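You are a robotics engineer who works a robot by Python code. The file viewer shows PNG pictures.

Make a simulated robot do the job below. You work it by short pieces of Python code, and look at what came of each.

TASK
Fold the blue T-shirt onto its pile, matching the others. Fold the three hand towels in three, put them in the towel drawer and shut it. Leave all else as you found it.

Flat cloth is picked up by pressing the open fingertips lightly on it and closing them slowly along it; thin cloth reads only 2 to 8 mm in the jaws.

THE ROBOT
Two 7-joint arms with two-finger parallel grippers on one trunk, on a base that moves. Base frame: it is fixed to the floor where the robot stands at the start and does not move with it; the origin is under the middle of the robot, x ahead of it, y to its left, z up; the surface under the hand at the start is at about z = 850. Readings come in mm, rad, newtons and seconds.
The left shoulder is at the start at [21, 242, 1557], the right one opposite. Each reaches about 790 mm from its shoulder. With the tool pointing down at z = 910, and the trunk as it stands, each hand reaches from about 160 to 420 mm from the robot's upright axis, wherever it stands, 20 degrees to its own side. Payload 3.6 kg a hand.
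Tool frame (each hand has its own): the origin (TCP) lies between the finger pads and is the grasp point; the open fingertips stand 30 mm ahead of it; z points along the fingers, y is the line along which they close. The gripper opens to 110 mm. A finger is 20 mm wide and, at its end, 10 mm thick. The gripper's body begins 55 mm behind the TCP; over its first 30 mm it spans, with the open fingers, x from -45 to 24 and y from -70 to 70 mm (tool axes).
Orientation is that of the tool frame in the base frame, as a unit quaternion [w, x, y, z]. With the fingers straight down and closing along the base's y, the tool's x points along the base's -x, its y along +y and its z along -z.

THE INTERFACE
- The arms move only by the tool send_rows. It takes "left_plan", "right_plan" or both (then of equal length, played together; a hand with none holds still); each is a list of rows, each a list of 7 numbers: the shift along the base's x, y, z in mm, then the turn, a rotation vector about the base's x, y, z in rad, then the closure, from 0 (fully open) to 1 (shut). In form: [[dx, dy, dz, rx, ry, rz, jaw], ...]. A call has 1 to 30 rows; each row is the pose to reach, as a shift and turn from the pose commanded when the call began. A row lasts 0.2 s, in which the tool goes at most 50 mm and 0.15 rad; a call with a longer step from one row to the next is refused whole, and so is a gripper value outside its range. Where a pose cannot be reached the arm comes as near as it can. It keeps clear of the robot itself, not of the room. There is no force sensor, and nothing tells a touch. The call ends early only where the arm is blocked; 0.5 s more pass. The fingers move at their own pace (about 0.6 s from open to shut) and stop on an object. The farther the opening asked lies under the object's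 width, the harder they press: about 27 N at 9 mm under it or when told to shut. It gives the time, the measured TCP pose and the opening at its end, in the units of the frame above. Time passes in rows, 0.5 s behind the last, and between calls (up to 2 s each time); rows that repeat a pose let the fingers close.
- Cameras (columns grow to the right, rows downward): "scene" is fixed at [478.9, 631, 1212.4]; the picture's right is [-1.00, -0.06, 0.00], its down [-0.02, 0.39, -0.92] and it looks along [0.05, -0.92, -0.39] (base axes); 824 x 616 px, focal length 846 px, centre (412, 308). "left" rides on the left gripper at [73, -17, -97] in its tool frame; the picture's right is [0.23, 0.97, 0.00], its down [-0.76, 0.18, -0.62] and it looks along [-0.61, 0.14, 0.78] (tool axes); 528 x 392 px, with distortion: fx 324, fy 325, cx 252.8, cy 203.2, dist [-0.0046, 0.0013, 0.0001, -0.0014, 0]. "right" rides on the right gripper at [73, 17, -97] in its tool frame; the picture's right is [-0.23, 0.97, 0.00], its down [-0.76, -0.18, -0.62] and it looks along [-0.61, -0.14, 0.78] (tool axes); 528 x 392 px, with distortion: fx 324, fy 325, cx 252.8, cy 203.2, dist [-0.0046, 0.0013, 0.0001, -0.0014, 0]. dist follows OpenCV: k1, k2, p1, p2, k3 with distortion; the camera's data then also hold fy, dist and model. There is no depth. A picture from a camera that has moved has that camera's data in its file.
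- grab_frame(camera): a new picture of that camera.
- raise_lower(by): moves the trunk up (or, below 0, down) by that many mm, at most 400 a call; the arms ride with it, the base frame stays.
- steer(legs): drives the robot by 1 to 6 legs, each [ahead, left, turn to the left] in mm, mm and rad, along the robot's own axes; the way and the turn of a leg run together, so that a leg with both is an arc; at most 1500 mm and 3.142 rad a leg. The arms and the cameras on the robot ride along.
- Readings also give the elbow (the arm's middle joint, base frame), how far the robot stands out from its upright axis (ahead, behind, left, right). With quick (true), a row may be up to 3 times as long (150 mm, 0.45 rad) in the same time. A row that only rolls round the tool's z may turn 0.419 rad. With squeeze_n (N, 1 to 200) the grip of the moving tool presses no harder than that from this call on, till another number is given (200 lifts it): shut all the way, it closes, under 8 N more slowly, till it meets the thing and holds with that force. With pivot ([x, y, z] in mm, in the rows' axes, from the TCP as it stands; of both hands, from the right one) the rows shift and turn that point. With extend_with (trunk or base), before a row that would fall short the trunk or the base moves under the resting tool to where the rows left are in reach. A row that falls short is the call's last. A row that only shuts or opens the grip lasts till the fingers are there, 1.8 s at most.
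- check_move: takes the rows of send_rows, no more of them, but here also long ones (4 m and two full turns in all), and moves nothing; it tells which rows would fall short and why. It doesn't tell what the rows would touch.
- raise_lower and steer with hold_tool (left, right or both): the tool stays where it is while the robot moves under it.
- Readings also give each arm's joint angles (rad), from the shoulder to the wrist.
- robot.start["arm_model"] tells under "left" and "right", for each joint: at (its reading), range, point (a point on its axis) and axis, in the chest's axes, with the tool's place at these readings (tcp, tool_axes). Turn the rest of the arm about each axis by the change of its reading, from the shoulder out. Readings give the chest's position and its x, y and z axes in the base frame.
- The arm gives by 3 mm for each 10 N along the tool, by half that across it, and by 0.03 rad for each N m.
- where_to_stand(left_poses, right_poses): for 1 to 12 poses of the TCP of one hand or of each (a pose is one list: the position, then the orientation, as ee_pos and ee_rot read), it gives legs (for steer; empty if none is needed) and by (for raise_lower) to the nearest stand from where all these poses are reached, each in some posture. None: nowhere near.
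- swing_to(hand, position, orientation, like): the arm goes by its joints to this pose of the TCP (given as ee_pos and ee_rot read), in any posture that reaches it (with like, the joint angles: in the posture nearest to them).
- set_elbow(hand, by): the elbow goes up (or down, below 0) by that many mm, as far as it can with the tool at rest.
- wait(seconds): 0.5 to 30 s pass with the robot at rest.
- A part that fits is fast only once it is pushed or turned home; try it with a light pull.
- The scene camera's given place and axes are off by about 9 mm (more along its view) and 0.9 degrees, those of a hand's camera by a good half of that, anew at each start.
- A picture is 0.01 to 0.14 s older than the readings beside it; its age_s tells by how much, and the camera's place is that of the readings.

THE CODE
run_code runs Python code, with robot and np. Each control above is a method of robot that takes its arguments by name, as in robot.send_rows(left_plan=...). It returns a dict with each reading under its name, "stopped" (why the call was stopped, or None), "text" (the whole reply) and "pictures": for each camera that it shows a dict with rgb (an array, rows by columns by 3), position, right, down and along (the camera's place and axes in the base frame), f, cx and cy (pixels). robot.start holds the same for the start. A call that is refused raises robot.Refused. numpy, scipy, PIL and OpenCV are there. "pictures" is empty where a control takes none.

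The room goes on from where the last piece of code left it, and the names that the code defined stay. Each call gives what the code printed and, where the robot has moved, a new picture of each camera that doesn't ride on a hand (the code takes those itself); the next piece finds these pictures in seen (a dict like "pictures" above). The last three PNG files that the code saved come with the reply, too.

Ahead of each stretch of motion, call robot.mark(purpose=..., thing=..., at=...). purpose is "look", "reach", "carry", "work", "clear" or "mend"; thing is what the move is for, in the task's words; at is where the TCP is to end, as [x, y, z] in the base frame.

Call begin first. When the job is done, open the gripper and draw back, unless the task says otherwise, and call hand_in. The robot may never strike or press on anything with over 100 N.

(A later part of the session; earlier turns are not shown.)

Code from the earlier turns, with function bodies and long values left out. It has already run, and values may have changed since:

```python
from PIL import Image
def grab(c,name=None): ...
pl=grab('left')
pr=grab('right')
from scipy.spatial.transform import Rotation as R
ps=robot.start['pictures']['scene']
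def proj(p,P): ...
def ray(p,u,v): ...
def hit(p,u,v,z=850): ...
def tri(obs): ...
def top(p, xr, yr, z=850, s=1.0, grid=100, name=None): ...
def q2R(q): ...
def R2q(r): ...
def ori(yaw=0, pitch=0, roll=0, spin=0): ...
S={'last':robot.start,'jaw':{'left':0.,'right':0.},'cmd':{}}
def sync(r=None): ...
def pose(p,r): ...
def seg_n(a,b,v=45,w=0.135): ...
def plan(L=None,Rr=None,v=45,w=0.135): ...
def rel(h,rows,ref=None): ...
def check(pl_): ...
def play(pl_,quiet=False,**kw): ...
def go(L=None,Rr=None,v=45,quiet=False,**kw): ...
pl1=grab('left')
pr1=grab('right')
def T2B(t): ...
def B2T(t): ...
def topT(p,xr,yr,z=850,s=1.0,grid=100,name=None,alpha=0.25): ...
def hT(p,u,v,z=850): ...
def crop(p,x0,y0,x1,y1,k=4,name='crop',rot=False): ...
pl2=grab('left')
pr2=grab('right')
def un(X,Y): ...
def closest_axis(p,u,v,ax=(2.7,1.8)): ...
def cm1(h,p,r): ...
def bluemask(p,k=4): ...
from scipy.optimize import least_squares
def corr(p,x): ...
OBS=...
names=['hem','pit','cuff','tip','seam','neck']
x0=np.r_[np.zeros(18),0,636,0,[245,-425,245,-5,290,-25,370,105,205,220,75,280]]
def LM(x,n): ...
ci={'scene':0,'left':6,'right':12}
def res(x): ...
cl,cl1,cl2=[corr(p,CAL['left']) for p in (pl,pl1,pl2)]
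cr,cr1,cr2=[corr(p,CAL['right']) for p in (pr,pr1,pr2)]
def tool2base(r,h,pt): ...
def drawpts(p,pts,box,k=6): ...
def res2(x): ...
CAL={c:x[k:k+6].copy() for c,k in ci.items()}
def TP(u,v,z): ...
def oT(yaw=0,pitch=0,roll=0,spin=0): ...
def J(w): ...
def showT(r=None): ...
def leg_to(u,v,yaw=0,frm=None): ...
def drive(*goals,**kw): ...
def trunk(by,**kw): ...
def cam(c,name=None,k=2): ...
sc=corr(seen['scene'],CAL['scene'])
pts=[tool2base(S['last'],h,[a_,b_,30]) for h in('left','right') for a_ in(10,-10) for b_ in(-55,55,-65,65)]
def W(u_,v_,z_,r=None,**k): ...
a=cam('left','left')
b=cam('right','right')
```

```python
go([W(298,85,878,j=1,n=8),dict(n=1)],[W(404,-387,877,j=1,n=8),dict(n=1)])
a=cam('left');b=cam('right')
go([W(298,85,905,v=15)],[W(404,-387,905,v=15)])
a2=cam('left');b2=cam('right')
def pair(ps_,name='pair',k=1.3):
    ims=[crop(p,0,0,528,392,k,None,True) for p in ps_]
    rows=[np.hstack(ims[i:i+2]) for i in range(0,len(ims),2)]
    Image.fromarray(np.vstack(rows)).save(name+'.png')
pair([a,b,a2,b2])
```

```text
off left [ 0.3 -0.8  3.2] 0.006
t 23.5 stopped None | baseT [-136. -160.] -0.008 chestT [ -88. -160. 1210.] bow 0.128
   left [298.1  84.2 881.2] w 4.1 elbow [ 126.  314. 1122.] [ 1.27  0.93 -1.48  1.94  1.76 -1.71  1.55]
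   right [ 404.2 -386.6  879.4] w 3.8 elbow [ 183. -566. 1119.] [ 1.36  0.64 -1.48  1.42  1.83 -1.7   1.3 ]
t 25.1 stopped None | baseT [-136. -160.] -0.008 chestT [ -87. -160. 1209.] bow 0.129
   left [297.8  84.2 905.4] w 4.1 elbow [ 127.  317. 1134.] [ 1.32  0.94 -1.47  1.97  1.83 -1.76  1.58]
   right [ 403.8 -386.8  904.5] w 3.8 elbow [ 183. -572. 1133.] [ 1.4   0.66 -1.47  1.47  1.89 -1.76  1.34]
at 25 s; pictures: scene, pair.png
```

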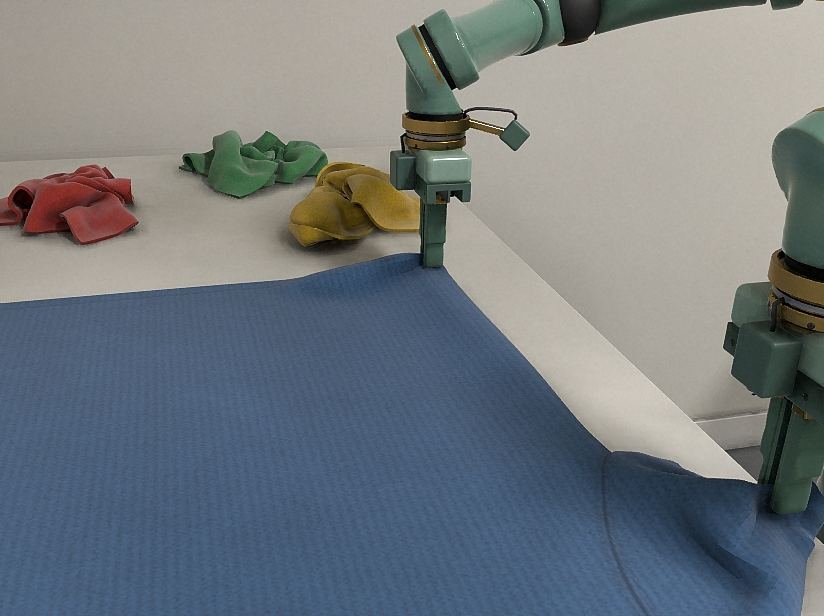

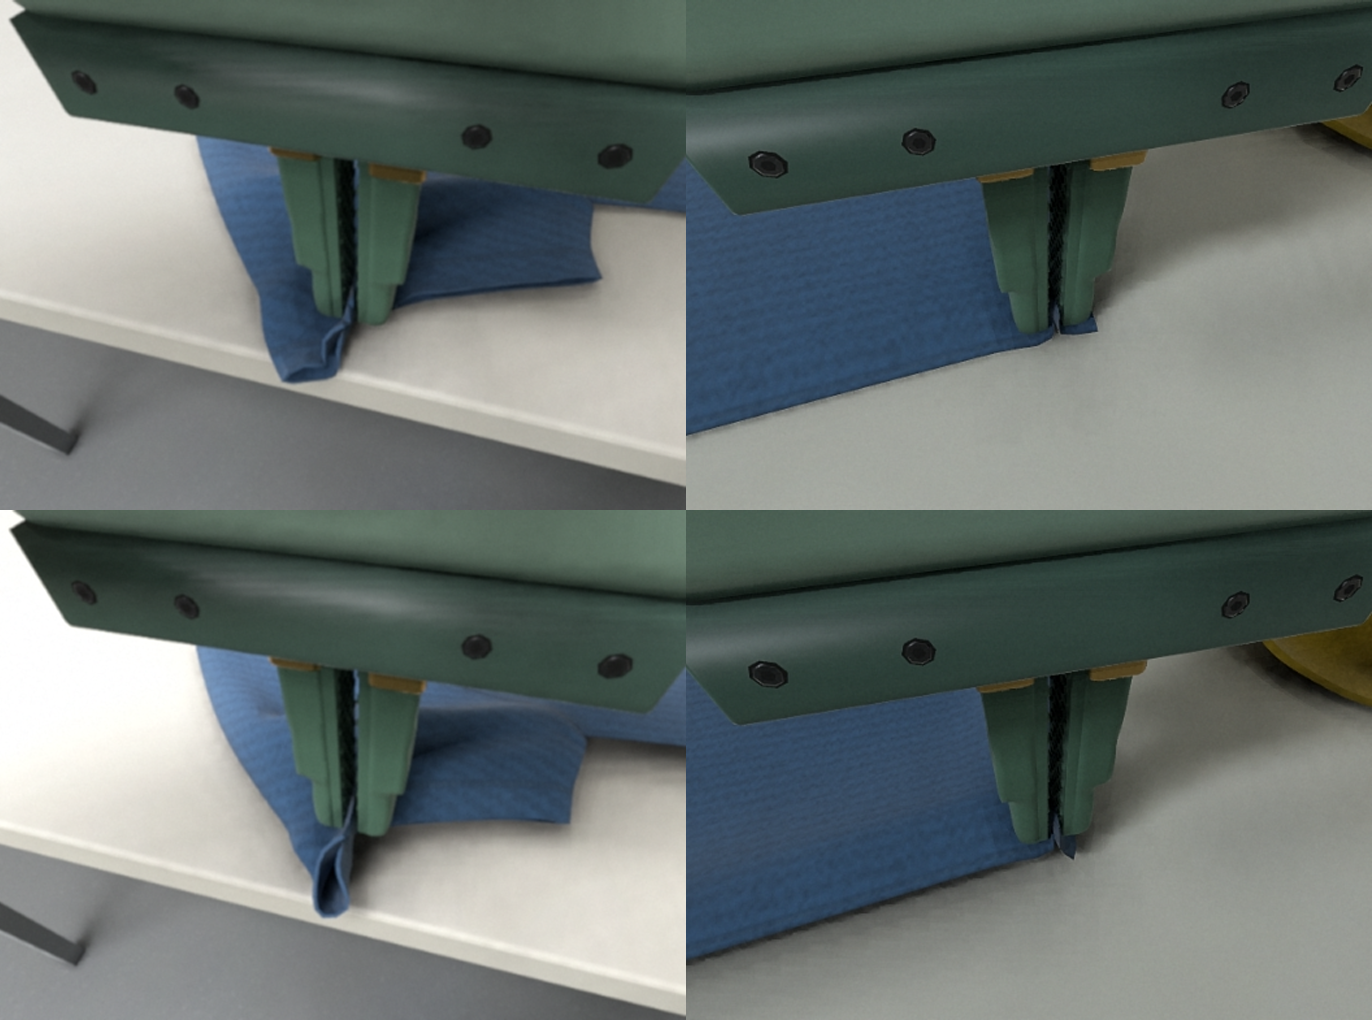

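```python
def uncorr(p,x):
    q=dict(p);A2=np.stack([p['right'],p['down'],p['along']],1);A=A2@R.from_rotvec(x[3:6]).as_matrix().T
    q['position']=p['position']-A@x[:3];q['right'],q['down'],q['along']=A.T;return q
def fakecam(h,pos,rot):
    p=dict(pl);s=1 if h=='left' else -1;r0=robot.start;pp=pl if h=='left' else pr
    R0=q2R(r0[h+'_ee_rot']);p0=np.array(r0[h+'_ee_pos']);M=rot*R0.inv()
    p['position']=pos+M.apply(pp['position']-p0)
    for k in('right','down','along'): p[k]=M.apply(pp[k])
    return p
la=fakecam('left',TP(295.2,83.4,980.4),oT(-0.008));ra=fakecam('right',TP(397.7,-391.8,980.5),oT(-0.008))
lb=fakecam('left',TP(297.8,84.7,881),oT());rb=fakecam('right',TP(403.6,-386.9,879.4),oT())
OBS+= [('left',la,'seam-',un(338,292)),('left',la,'pit-',un(793,443)),('right',ra,'hem-',un(644,612)),('left',lb,'cuff-',un(976,397)),('right',rb,'hem-',un(715,491))]
FT=[(TP(397.7,-391.8+60,950.5),(455,211.3)),(TP(397.7,-391.8-60,950.5),(424.3,181.5)),(TP(295.2,83.4-60,950.4),(749,356)),(TP(403.6,-386.9+27,849.6),(438.5,294.5)),(TP(297.8,84.7+27,851),(802,565))]
def res3(x):
    r=[]
    for c,p,n,uv in OBS:
        L_=LM(x,n);d=np.linalg.norm(L_-p['position'])
        r+=list((proj(corr(p,x[ci[c]:ci[c]+6]),L_)-uv)/np.hypot(1.0,2.5*p['f']/d*(c!='scene')))
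    for P_,uv in FT: r+=list((proj(corr(ps,x[:6]),P_)-uv)/3)
    r+=list(x[0:3]/6)+list(x[3:6]/0.011)
    for k in (6,12): r+=list(x[k:k+3]/4)+list(x[k+3:k+6]/0.006)
    r.append(x[18]/0.5)
    return np.array(r)
f=least_squares(res3,x0,x_scale='jac');x=f.x
print(x[:18].reshape(3,6),x[18:21],f.cost);print(res3(x)[:60].reshape(-1,2).T.round(1))
for n in names: print(n,B2T(LM(x,n+'-')).round(),B2T(LM(x,n+'+')).round())
CAL={c:x[k:k+6].copy() for c,k in ci.items()}
cl,cl1,cl2=[corr(p,CAL['left']) for p in (pl,pl1,pl2)]
cr,cr1,cr2=[corr(p,CAL['right']) for p in (pr,pr1,pr2)]
for z in (880,890,900):
    print(z,[hT(cl1,*uv,z=z)[:2].round().tolist() for uv in [(297,77),(337.8,72.5),(394.5,103.5),(405,131),(320.5,211.5),(235.5,177.5)]],[hT(cl2,*un(*uv),z=z)[:2].round().tolist() for uv in [(738,752),(1040,720)]])
P=plan([W(88,80,912,v=25)],[W(194,-374,912,v=25)]);check(P)
```

```text
[[  3.018   0.641   3.9    -0.02    0.005  -0.004]
 [ -2.458  -0.867 -10.335   0.003  -0.007  -0.006]
 [  2.57    4.869  -9.676   0.002   0.006   0.005]] [ -0.266 637.873  -0.005] 24.4704914818097
[[ 0.6 -0.2 -0.   0.  -0.4  0.2  0.1 -0.7 -0.3 -1.   0.8 -0.2  0.3 -0.5  1.5 -0.1  0.9 -0.3 -0.2 -1.   0.   1.6  0.2 -0.8 -0.1 -0.9 -0.7  0.2 -0.3  0.6]
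 [ 0.1 -1.3  1.1 -0.9 -0.8  0.3  0.4  0.5 -0.2  0.4 -0.8 -0.3 -0.  -0.4 -0.   0.   0.1 -0.1 -0.5  0.4  1.   1.7  0.2 -0.7  0.5  0.6  0.2  0.8 -0.  -0.7]]
hem [ 393. -420.  852.] [ 879. -423.  852.]
pit [390.  -4. 852.] [886.  -7. 852.]
cuff [341. -24. 852.] [935. -27. 852.]
tip [258. 108. 852.] [1018.  105.  852.]
seam [430. 219. 852.] [848. 217. 852.]
neck [564. 279. 852.] [715. 278. 852.]
880 [[638.0, 320.0], [594.0, 382.0], [592.0, 521.0], [630.0, 589.0], [943.0, 595.0], [942.0, 331.0]] [[637.0, 599.0], [946.0, 600.0]]
890 [[634.0, 317.0], [591.0, 378.0], [589.0, 514.0], [626.0, 582.0], [934.0, 588.0], [932.0, 327.0]] [[631.0, 593.0], [935.0, 594.0]]
900 [[630.0, 314.0], [587.0, 374.0], [585.0, 508.0], [622.0, 574.0], [924.0, 580.0], [923.0, 324.0]] [[626.0, 587.0], [924.0, 588.0]]
9 rows: left hand would fall short: row 7, 8, 9 (row 7: joint 4 at its end (1 is at the shoulder); short by 19.0 mm and 0.0 rad; the last pose is in reach with the trunk moved by 100.0 mm; with extend_with the robot looks for a place from which the rows are in reach)
at 25 s; pictures: scene
```

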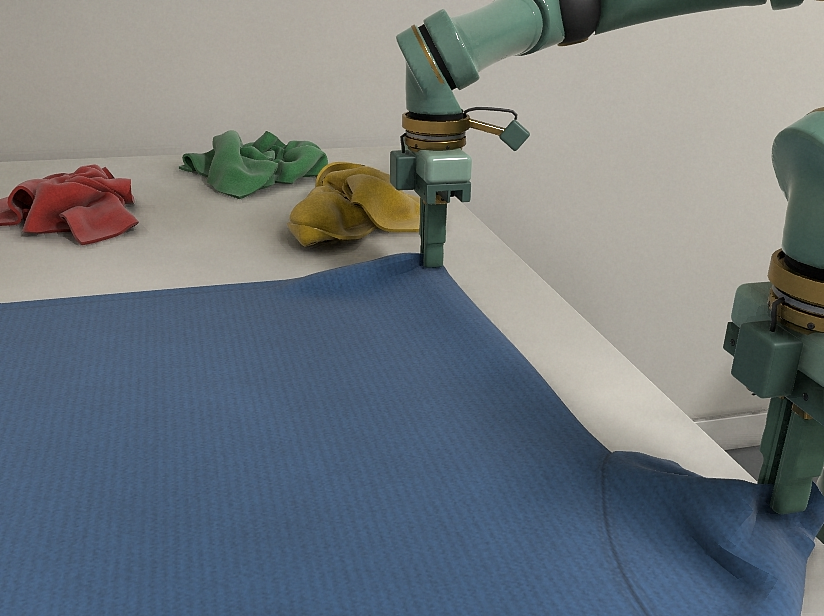

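```python
def WT(u_,v_,z_,r,**k):
    return dict(p=TP(u_,v_,z_)-r.apply([0,0,30]),r=r,**k)
P=plan([WT(88,80,875,oT(0,-0.45),v=22)],[WT(194,-374,875,oT(),v=22)]);c=check(P)
if 'every row' in c['text']:
    robot.mark(purpose='work',thing='blue T-shirt: draw it nearer for folding',at=P['left'][-1][0].tolist())
    play(P)
    a=cam('left');b=cam('right');pair([a,b])
    sc=cam('scene');topT(sc,(200,1000),(-600,300),z=852,s=1,name='ts')
```

```text
10 rows: every row is in reach
t 27.7 stopped None | baseT [-136. -160.] -0.008 chestT [ -87. -160. 1209.] bow 0.129
   left [100.5  79.1 901.7] w 4.0 elbow [  87.  346. 1137.] [ 1.28  1.1  -1.66  2.36  2.12 -1.84  1.85]
   right [ 194.1 -373.9  904.6] w 3.8 elbow [ 111. -649. 1137.] [ 1.34  1.   -1.62  2.35  1.72 -1.76  1.92]
at 28 s; pictures: scene, pair.png, ts.png
```

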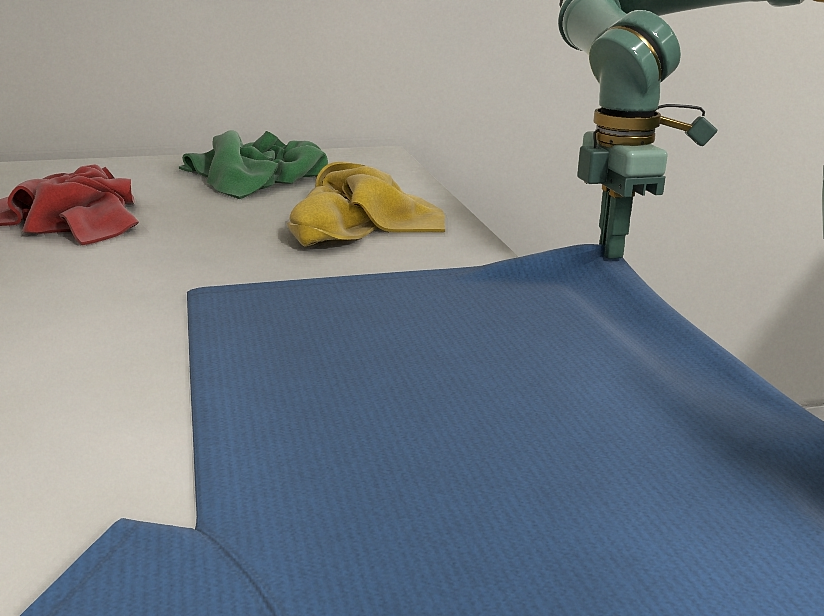

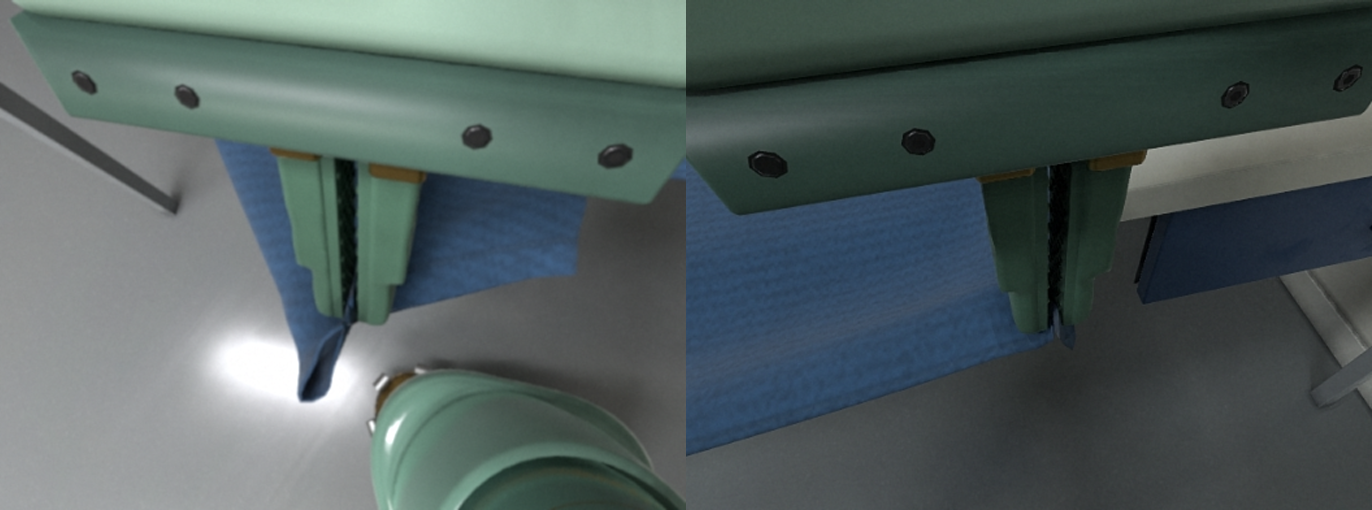

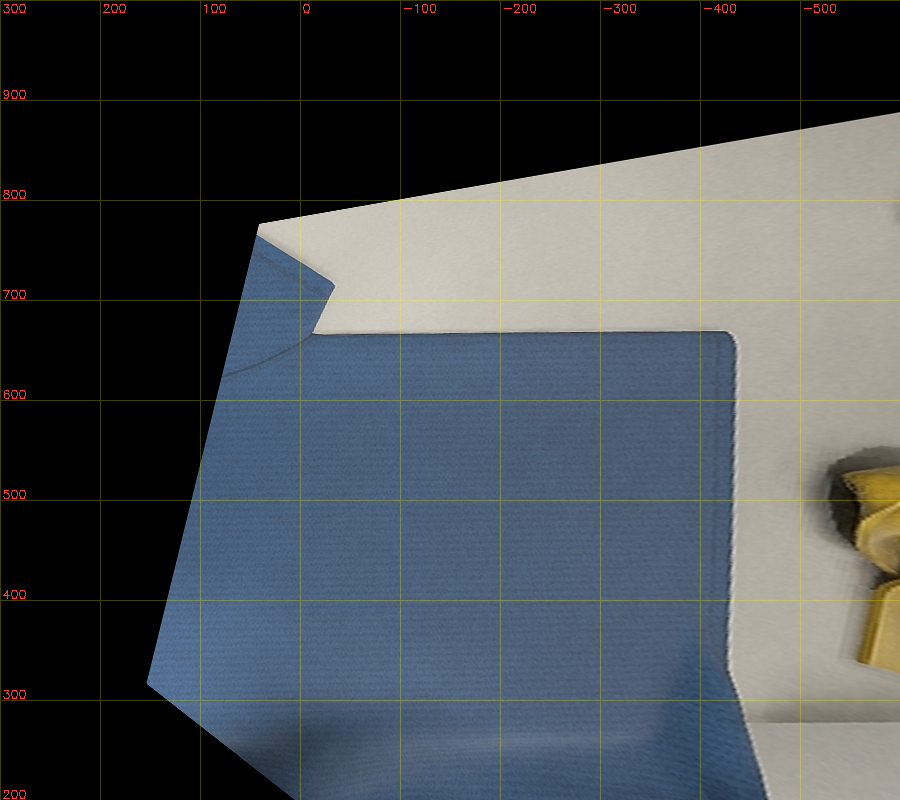

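```python
def arc(c,L,v_,a0,a1,n,p0,p1,sgn=1,k=0.12,z0=856,yaw=0,v1=None):
    out=[]
    for i in range(1,n+1):
        t=i/n;a_=a0+(a1-a0)*t
        rad=L*(1-k*abs(np.sin(2*a_))*(1.0 if a_>np.pi/2 else 0.4)-0.06*np.sin(a_))
        out.append(WT(c-sgn*rad*np.cos(a_),v_ if v1 is None else v_+(v1-v_)*t,z0+rad*np.sin(a_),oT(yaw,p0+(p1-p0)*t)))
    return out
Lp=arc(294,200,80,0.1,np.pi-0.16,16,-0.45,-0.05);Rp=arc(296,94,-376,0.2,np.pi-0.26,16,0,-0.45)
P=plan(Lp,Rp,v=48);c=check(P)
if 'every row' in c['text']:
    robot.mark(purpose='work',thing='blue T-shirt: fold the near side in',at=P['left'][-1][0].tolist())
    play(P)
    a=cam('left');b=cam('right');pair([a,b])
    sc=cam('scene');topT(sc,(200,800),(-600,300),z=854,s=1.2,name='ts')
```

```text
16 rows: every row is in reach
t 32.2 stopped None | baseT [-136. -160.] -0.008 chestT [ -87. -160. 1208.] bow 0.13
   left [483.1  78.7 916.4] w 4.1 elbow [ 222.  178. 1129.] [ 1.41  0.41 -1.3   0.88  1.9  -1.91  1.07]
   right [ 392.7 -376.1  904.7] w 3.8 elbow [ 221. -501. 1140.] [ 1.48  0.41 -1.6   0.96  2.46 -2.16  1.31]
at 33 s; pictures: scene, pair.png, ts.png
```

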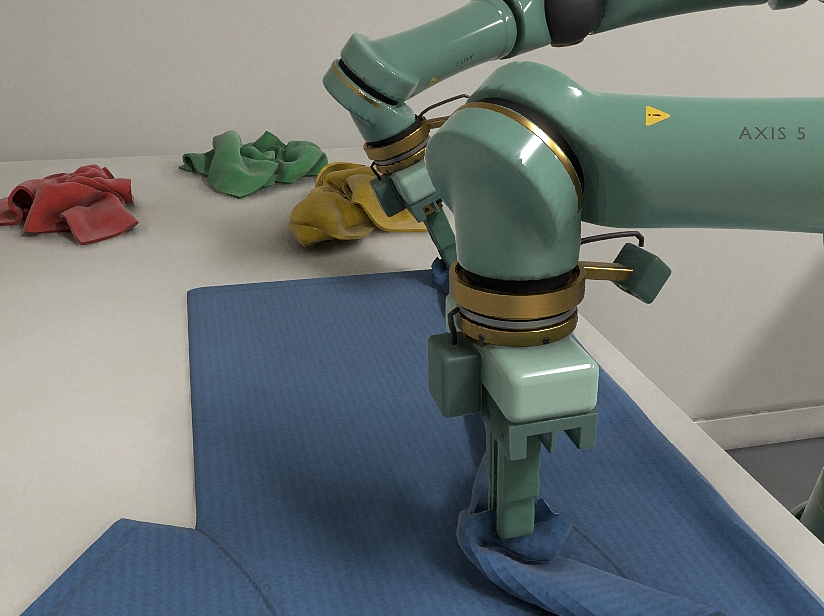

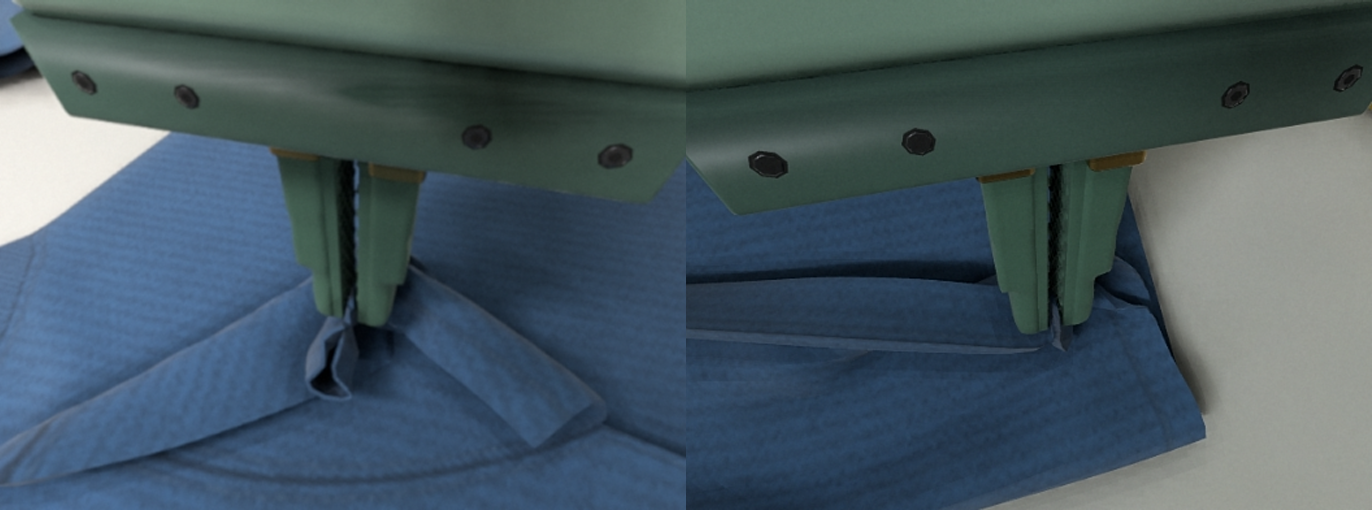

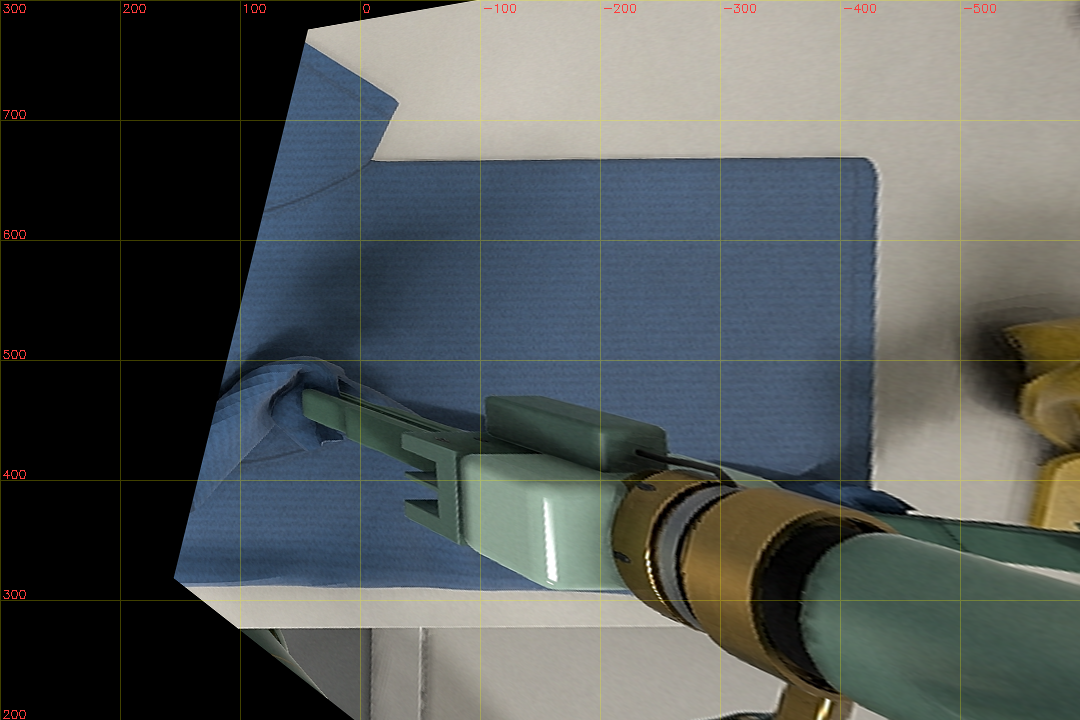

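```python
def up(X,Y,k=1.3):
    X=X%int(round(528*k));Y=Y%int(round(392*k));return 527.5-(X+.5)/k,391.5-(Y+.5)/k
print('fold at hem',hT(b,*up(1205,437),857),hT(b,*up(985,508),857))
print('far seam',hT(a,*up(47,236),852))
for uv in [(823,597),(750,513),(650,397),(600,340)]: print(hT(sc,*uv,857))
print('table edge',hT(sc,693,419,850),hT(sc,800,522,850))
im=crop(sc,560,300,824,616,3,'crop')
topT(a,(330,700),(-100,350),z=856,s=2,name='tl',grid=50);
```

```text
fold at hem [ 319.7 -428.3  857. ] [ 315.2 -337.8  857. ]
far seam [500.1 243.  852. ]
[311.7 145.6 857. ]
[306.4  66.2 857. ]
[295.  -90.4 857. ]
[ 287.8 -200.2  857. ]
table edge [271.6 -60.6 850. ] [272.7  75.  850. ]
at 33 s; pictures: crop.png, tl.png
```

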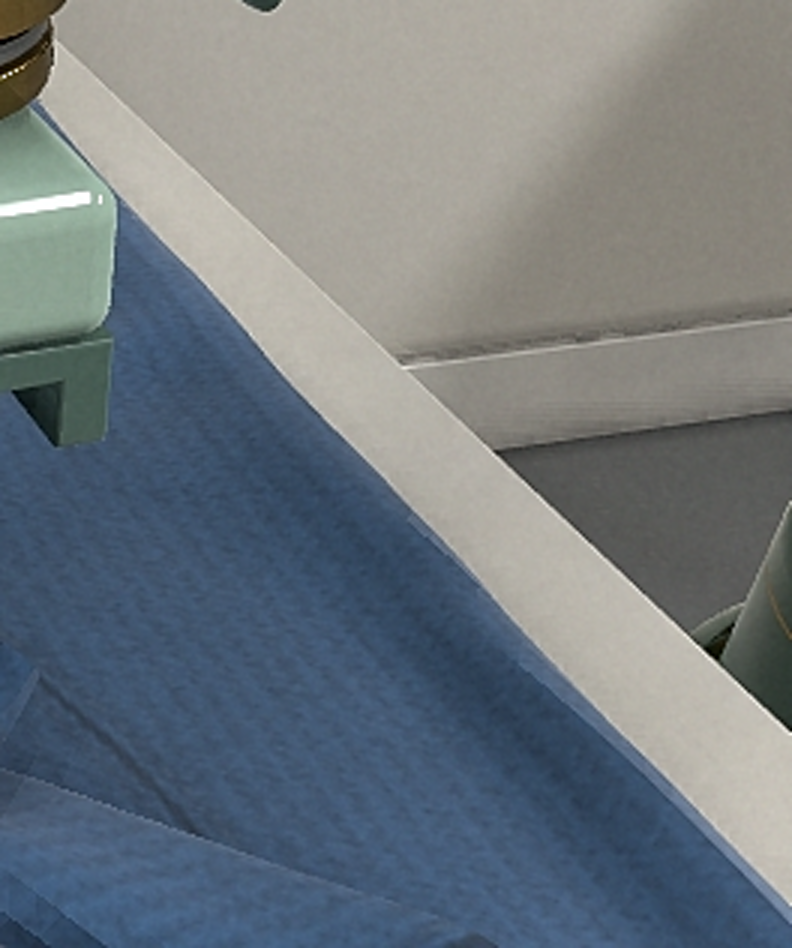

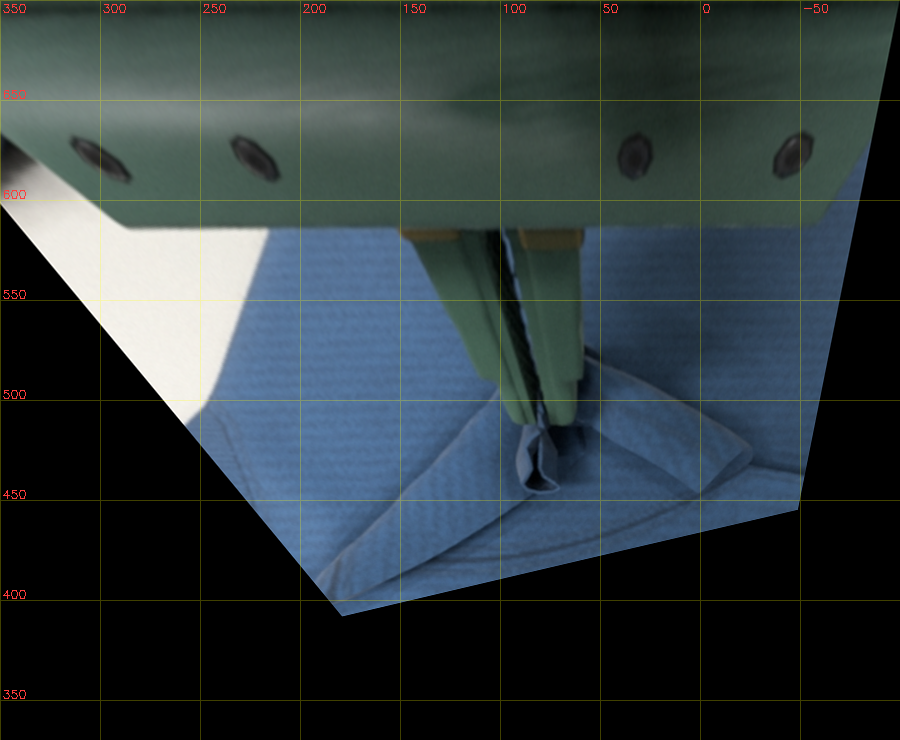

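```python
robot.mark(purpose='work',thing='blue T-shirt: step closer to lay the flap flat',at=S['cmd']['left'][0].tolist())
drive((30,-160,0),hold_tool='both')
print(S['last']['stands out'])
```

```text
t 36.5 stopped None | baseT [  33. -158.] -0.001 chestT [  79. -160. 1207.] bow 0.13
   left [482.2  78.  915.7] w 4.1 elbow [ 306.  301. 1125.] [ 1.31  0.87 -1.39  1.86  1.94 -1.89  1.58]
   right [ 391.4 -377.4  905.2] w 3.8 elbow [ 320. -614. 1141.] [ 1.43  0.84 -1.65  1.9   2.33 -1.93  1.68]
[520.0, 320.0, 530.0, 520.0]
at 36 s; pictures: scene
```

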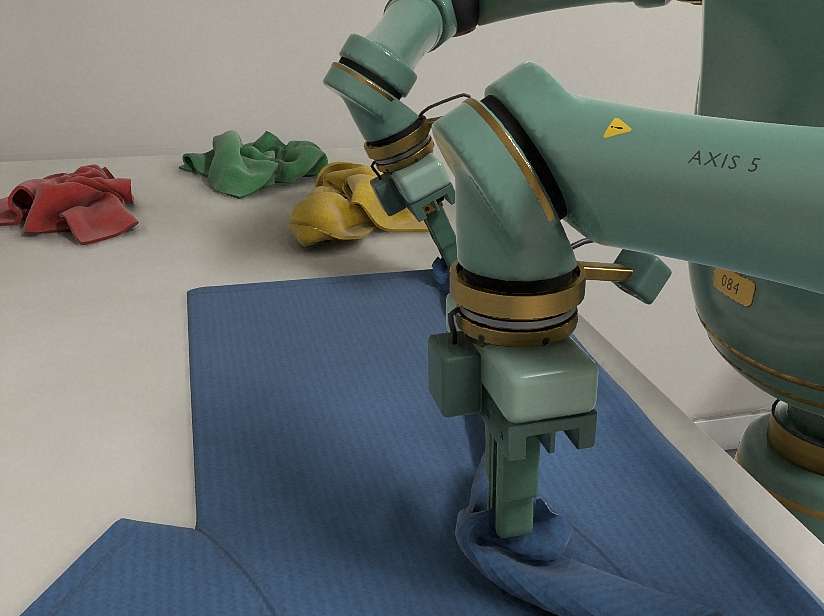

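```python
sc=cam('scene')
def hitv(p,u,v,vv):
    o=B2T(p['position']);d=B2T(ray(p,u,v));t=(vv-o[1])/d[1];return (o+t*d).round()
for uv in [(703,10),(700,110),(690,270),(697,310),(715,350),(745,380),(775,400),(768,425),(745,430),(735,460)]: print(uv,hitv(sc,*uv,-158),hitv(sc,*uv,-130))
```

```text
(703, 10) [ 253. -158. 1157.] [ 270. -130. 1160.]
(700, 110) [ 243. -158. 1080.] [ 261. -130. 1086.]
(690, 270) [ 230. -158.  939.] [ 249. -130.  952.]
(697, 310) [ 217. -158.  899.] [ 236. -130.  913.]
(715, 350) [ 191. -158.  856.] [ 211. -130.  872.]
(745, 380) [ 152. -158.  819.] [ 174. -130.  837.]
(775, 400) [ 113. -158.  791.] [ 137. -130.  810.]
(768, 425) [ 116. -158.  763.] [ 139. -130.  783.]
(745, 430) [ 141. -158.  761.] [ 164. -130.  781.]
(735, 460) [ 146. -158.  726.] [ 169. -130.  748.]
at 36 s; pictures: none, as the robot has not moved
```

```python
drive((90,-160,0),hold_tool='both')
Lp=[WT(440,80,965,oT(0,-0.35)),WT(375,80,1030,oT(0,-0.6)),WT(315,80,1045,oT(0,-0.8)),WT(285,80,1040,oT(0,-0.9),n=2),WT(350,80,1010,oT(0,-0.95)),WT(420,80,950,oT(0,-1.0)),WT(470,80,885,oT(0,-1.0),v=25)]
Rp=[WT(365,-376,915,oT(0,-0.6)),WT(335,-376,942,oT(0,-0.7)),WT(305,-376,945,oT(0,-0.8)),WT(280,-376,935,oT(0,-0.9)),WT(315,-376,928,oT(0,-0.95)),WT(345,-376,905,oT(0,-1.0)),WT(366,-376,880,oT(0,-1.0))]
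P=plan(Lp,Rp,v=40);c=check(P)
if 'every row' in c['text']:
    robot.mark(purpose='mend',thing='blue T-shirt: lay the near flap flat on its line',at=P['left'][-1][0].tolist())
    play(P)
    a=cam('left');b=cam('right');pair([a,b])
    sc=cam('scene');topT(sc,(200,800),(-600,300),z=854,s=1.2,name='ts')
```

```text
t 38.7 stopped None | baseT [  87. -162.] 0.003 chestT [ 135. -161. 1207.] bow 0.13
   left [481.5  78.1 915.8] w 4.1 elbow [ 338.  323. 1129.] [ 1.28  0.98 -1.42  2.1   1.91 -1.87  1.7 ]
   right [ 391.  -376.7  905.6] w 3.8 elbow [ 357. -634. 1141.] [ 1.4   0.92 -1.67  2.12  2.25 -1.86  1.78]
19 rows: left hand would fall short: row 6, 7, 8, 9, 10, 11, 12, 13, 14, 15, 16, 17, 18, 19 (row 6: joint 5 at its end (1 is at the shoulder); short by 5.0 mm and 0.017 rad; another posture of the arm reaches the last pose; with extend_with the robot looks for a place from which the rows are in reach)
at 39 s; pictures: scene
```

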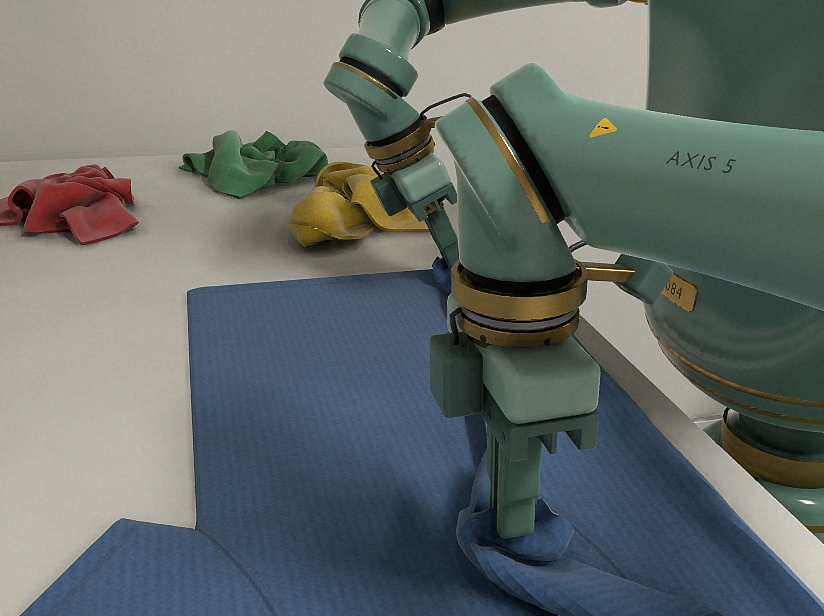

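```python
def ok(P):
    n=len(next(iter(P.values())));idx=sorted(set(np.linspace(0,n-1,min(n,30)).round().astype(int)))
    t=robot.check_move(**{h+'_plan':rel(h,[x[i] for i in idx]) for h,x in P.items()})['text']
    return ('every row' in t),t
for pa in (-0.2,-0.4,-0.55):
  for pe in (-0.7,-0.85,-1.0):
   for yw in (0,-0.3):
    Lp=[WT(440,80,965,oT(0,pa/2)),WT(375,80,1030,oT(yw/2,pa*0.8)),WT(315,80,1045,oT(yw,pa)),WT(285,80,1040,oT(yw,pa)),WT(350,80,1010,oT(yw,pa*.75+pe*.25)),WT(420,80,950,oT(yw,pa*.4+pe*.6)),WT(470,80,885,oT(yw,pe),v=25)]
    o,t=ok(plan(Lp,Rp,v=40));print(pa,pe,yw,t[:170])
```

```text
-0.2 -0.7 0 left hand would fall short: row 7, 8, 9, 10 (row 7: joint 4 at its end (1 is at the shoulder); short by 9.0 mm and 0.0 rad; another posture of the arm reaches the last po
-0.2 -0.7 -0.3 left hand would fall short: row 7, 8, 9, 10 (row 7: joint 4 at its end (1 is at the shoulder); short by 10.0 mm and 0.017 rad; another posture of the arm reaches the last
-0.2 -0.85 0 left hand would fall short: row 7, 8, 9, 10, 18 (row 7: joint 4 at its end (1 is at the shoulder); short by 9.0 mm and 0.0 rad; another posture of the arm reaches the las
-0.2 -0.85 -0.3 left hand would fall short: row 7, 8, 9, 10 (row 7: joint 4 at its end (1 is at the shoulder); short by 10.0 mm and 0.017 rad; another posture of the arm reaches the last
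-0.2 -1.0 0 left hand would fall short: row 7, 8, 9, 10, 16, 17, 18 (row 7: joint 4 at its end (1 is at the shoulder); short by 9.0 mm and 0.0 rad; another posture of the arm reaches
-0.2 -1.0 -0.3 left hand would fall short: row 7, 8, 9, 10, 16, 17, 18 (row 7: joint 4 at its end (1 is at the shoulder); short by 10.0 mm and 0.017 rad; the last pose is in reach with 
-0.4 -0.7 0 left hand would fall short: row 9 (row 9: joint 4, 5 at its end (1 is at the shoulder); short by 23.0 mm and 0.0 rad; another posture of the arm reaches the last pose; wi
-0.4 -0.7 -0.3 left hand would fall short: row 9 (row 9: joint 4, 5 at its end (1 is at the shoulder); short by 25.0 mm and 0.0 rad; another posture of the arm reaches the last pose; wi
-0.4 -0.85 0 left hand would fall short: row 9, 18 (row 9: joint 4, 5 at its end (1 is at the shoulder); short by 23.0 mm and 0.0 rad; another posture of the arm reaches the last pose
-0.4 -0.85 -0.3 left hand would fall short: row 9 (row 9: joint 4, 5 at its end (1 is at the shoulder); short by 25.0 mm and 0.0 rad; another posture of the arm reaches the last pose; wi
-0.4 -1.0 0 left hand would fall short: row 9, 15, 16, 17, 18 (row 9: joint 4, 5 at its end (1 is at the shoulder); short by 23.0 mm and 0.0 rad; another posture of the arm reaches t
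-0.4 -1.0 -0.3 left hand would fall short: row 9, 15, 16, 17, 18 (row 9: joint 4, 5 at its end (1 is at the shoulder); short by 25.0 mm and 0.0 rad; the last pose is in reach with the t
-0.55 -0.7 0 every row is in reach
-0.55 -0.7 -0.3 every row is in reach
-0.55 -0.85 0 left hand would fall short: row 17, 18 (row 17: joint 5 at its end (1 is at the shoulder); short by 10.0 mm and 0.017 rad; another posture of the arm reaches the last pos
-0.55 -0.85 -0.3 every row is in reach
-0.55 -1.0 0 left hand would fall short: row 13, 14, 15, 16, 17, 18 (row 13: joint 5 at its end (1 is at the shoulder); short by 29.0 mm and 0.052 rad; another posture of the arm reac
-0.55 -1.0 -0.3 left hand would fall short: row 13, 14, 15, 16, 17, 18 (row 13: joint 5 at its end (1 is at the shoulder); short by 5.0 mm and 0.017 rad; the last pose is in reach with t
at 39 s; pictures: scene
```

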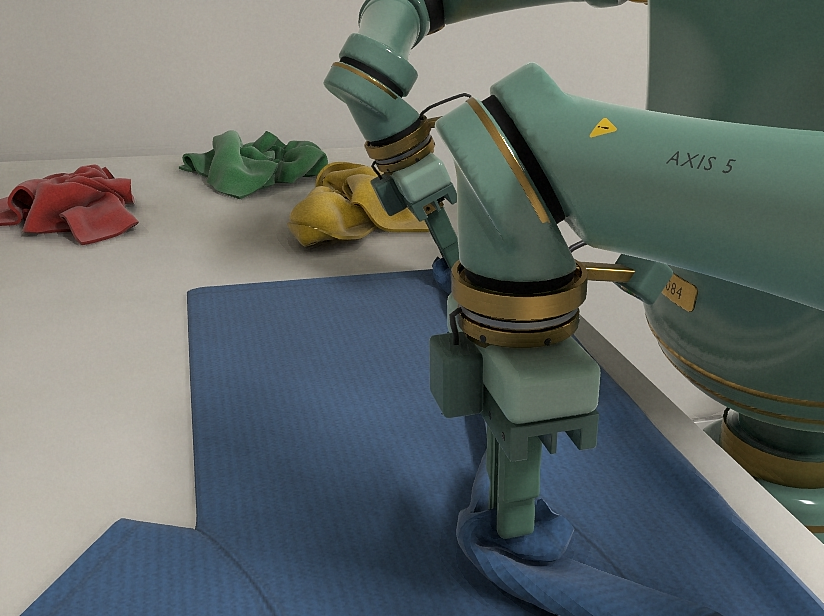

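```python
pa,pe,yw=-0.55,-0.85,-0.3
Lp=[WT(440,80,965,oT(0,pa/2)),WT(375,80,1030,oT(yw/2,pa*0.8)),WT(315,80,1045,oT(yw,pa)),WT(288,80,1038,oT(yw,pa)),WT(350,80,1008,oT(yw,pa*.75+pe*.25)),WT(415,80,948,oT(yw,pa*.4+pe*.6)),WT(462,80,885,oT(yw,pe),v=25)]
Rp=[WT(365,-376,915,oT(0,-0.6)),WT(335,-376,942,oT(0,-0.7)),WT(305,-376,945,oT(0,-0.8)),WT(282,-376,933,oT(0,-0.9)),WT(315,-376,925,oT(0,-0.95)),WT(342,-376,903,oT(0,-1.0)),WT(360,-376,880,oT(0,-1.0))]
P=plan(Lp,Rp,v=40);o,t=ok(P);print(t)
if o:
    robot.mark(purpose='mend',thing='blue T-shirt: lay the near flap flat on its line',at=P['left'][-1][0].tolist())
    play(P)
    a=cam('left');b=cam('right');pair([a,b])
    sc=cam('scene');topT(sc,(200,800),(-600,300),z=854,s=1.2,name='ts')
```

```text
every row is in reach
t 43.4 stopped None | baseT [  87. -162.] 0.003 chestT [ 136. -161. 1207.] bow 0.131
   left [485.1  74.1 905.1] w 4.1 elbow [ 441.  203. 1183.] [ 1.68  0.48 -2.13  1.38  2.86 -2.18  1.25]
   right [ 384.9 -376.3  896.1] w 3.8 elbow [ 394. -589. 1127.] [ 1.42  0.73 -1.85  1.7   2.85 -2.12  1.67]
at 43 s; pictures: scene, pair.png, ts.png
```

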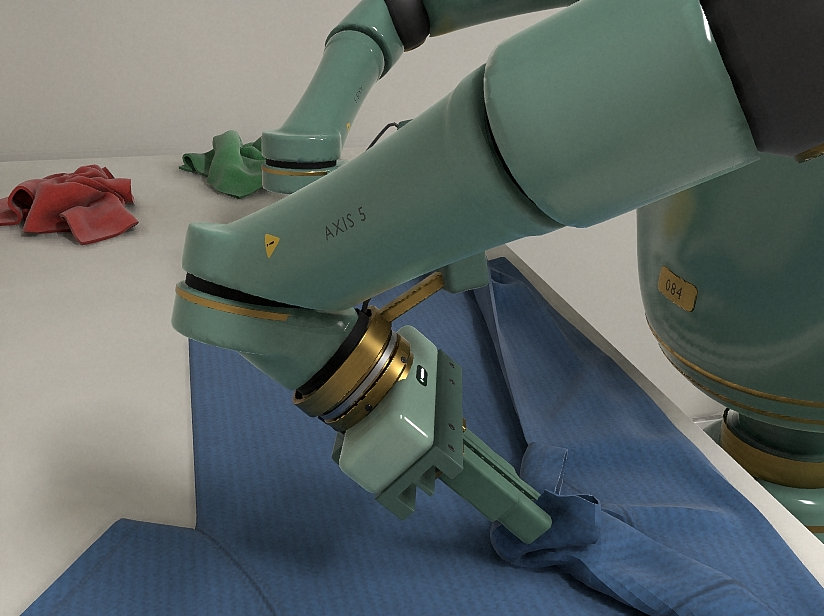

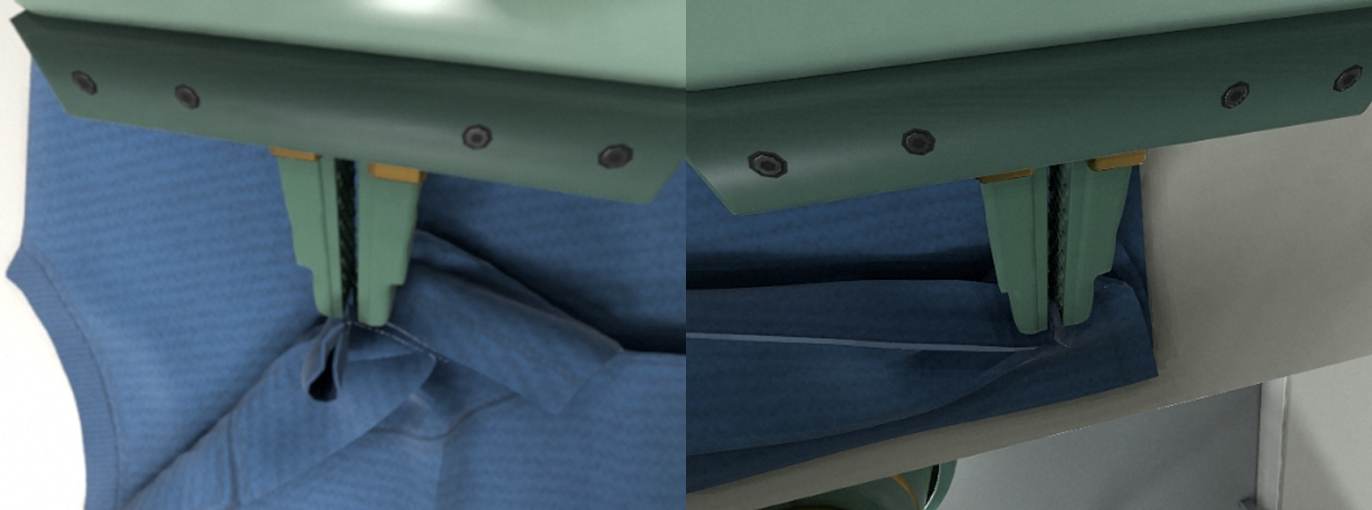

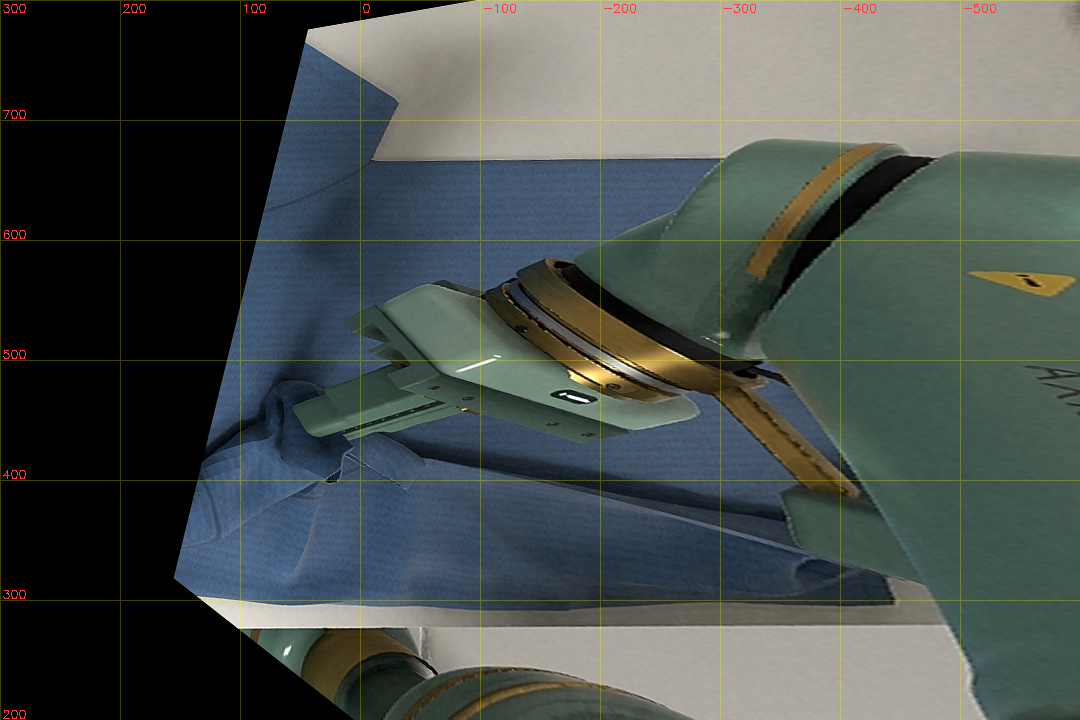

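```python
def gam(p,g=0.65):
    q=dict(p);q['rgb']=(255*(p['rgb']/255.)**g).astype(np.uint8);return q
crop(gam(sc),440,230,824,616,3,'crop');crop(gam(a),0,0,528,260,2.4,'left',True);crop(gam(b,0.5),0,0,528,260,2.4,'right',True);
print(hT(b,*up(1158,376),855),hT(b,*up(690,490),855),hT(b,*up(1200,395),850))
print(hT(a,*up(7,273),852),hT(a,*up(22,243),852))
```

```text
[ 300.4 -426.7  855. ] [ 300.4 -215.7  855. ] [ 278.  -451.7  850. ]
[484.2 266.3 852. ] [498.6 252.5 852. ]
at 43 s; pictures: crop.png, left.png, right.png
```

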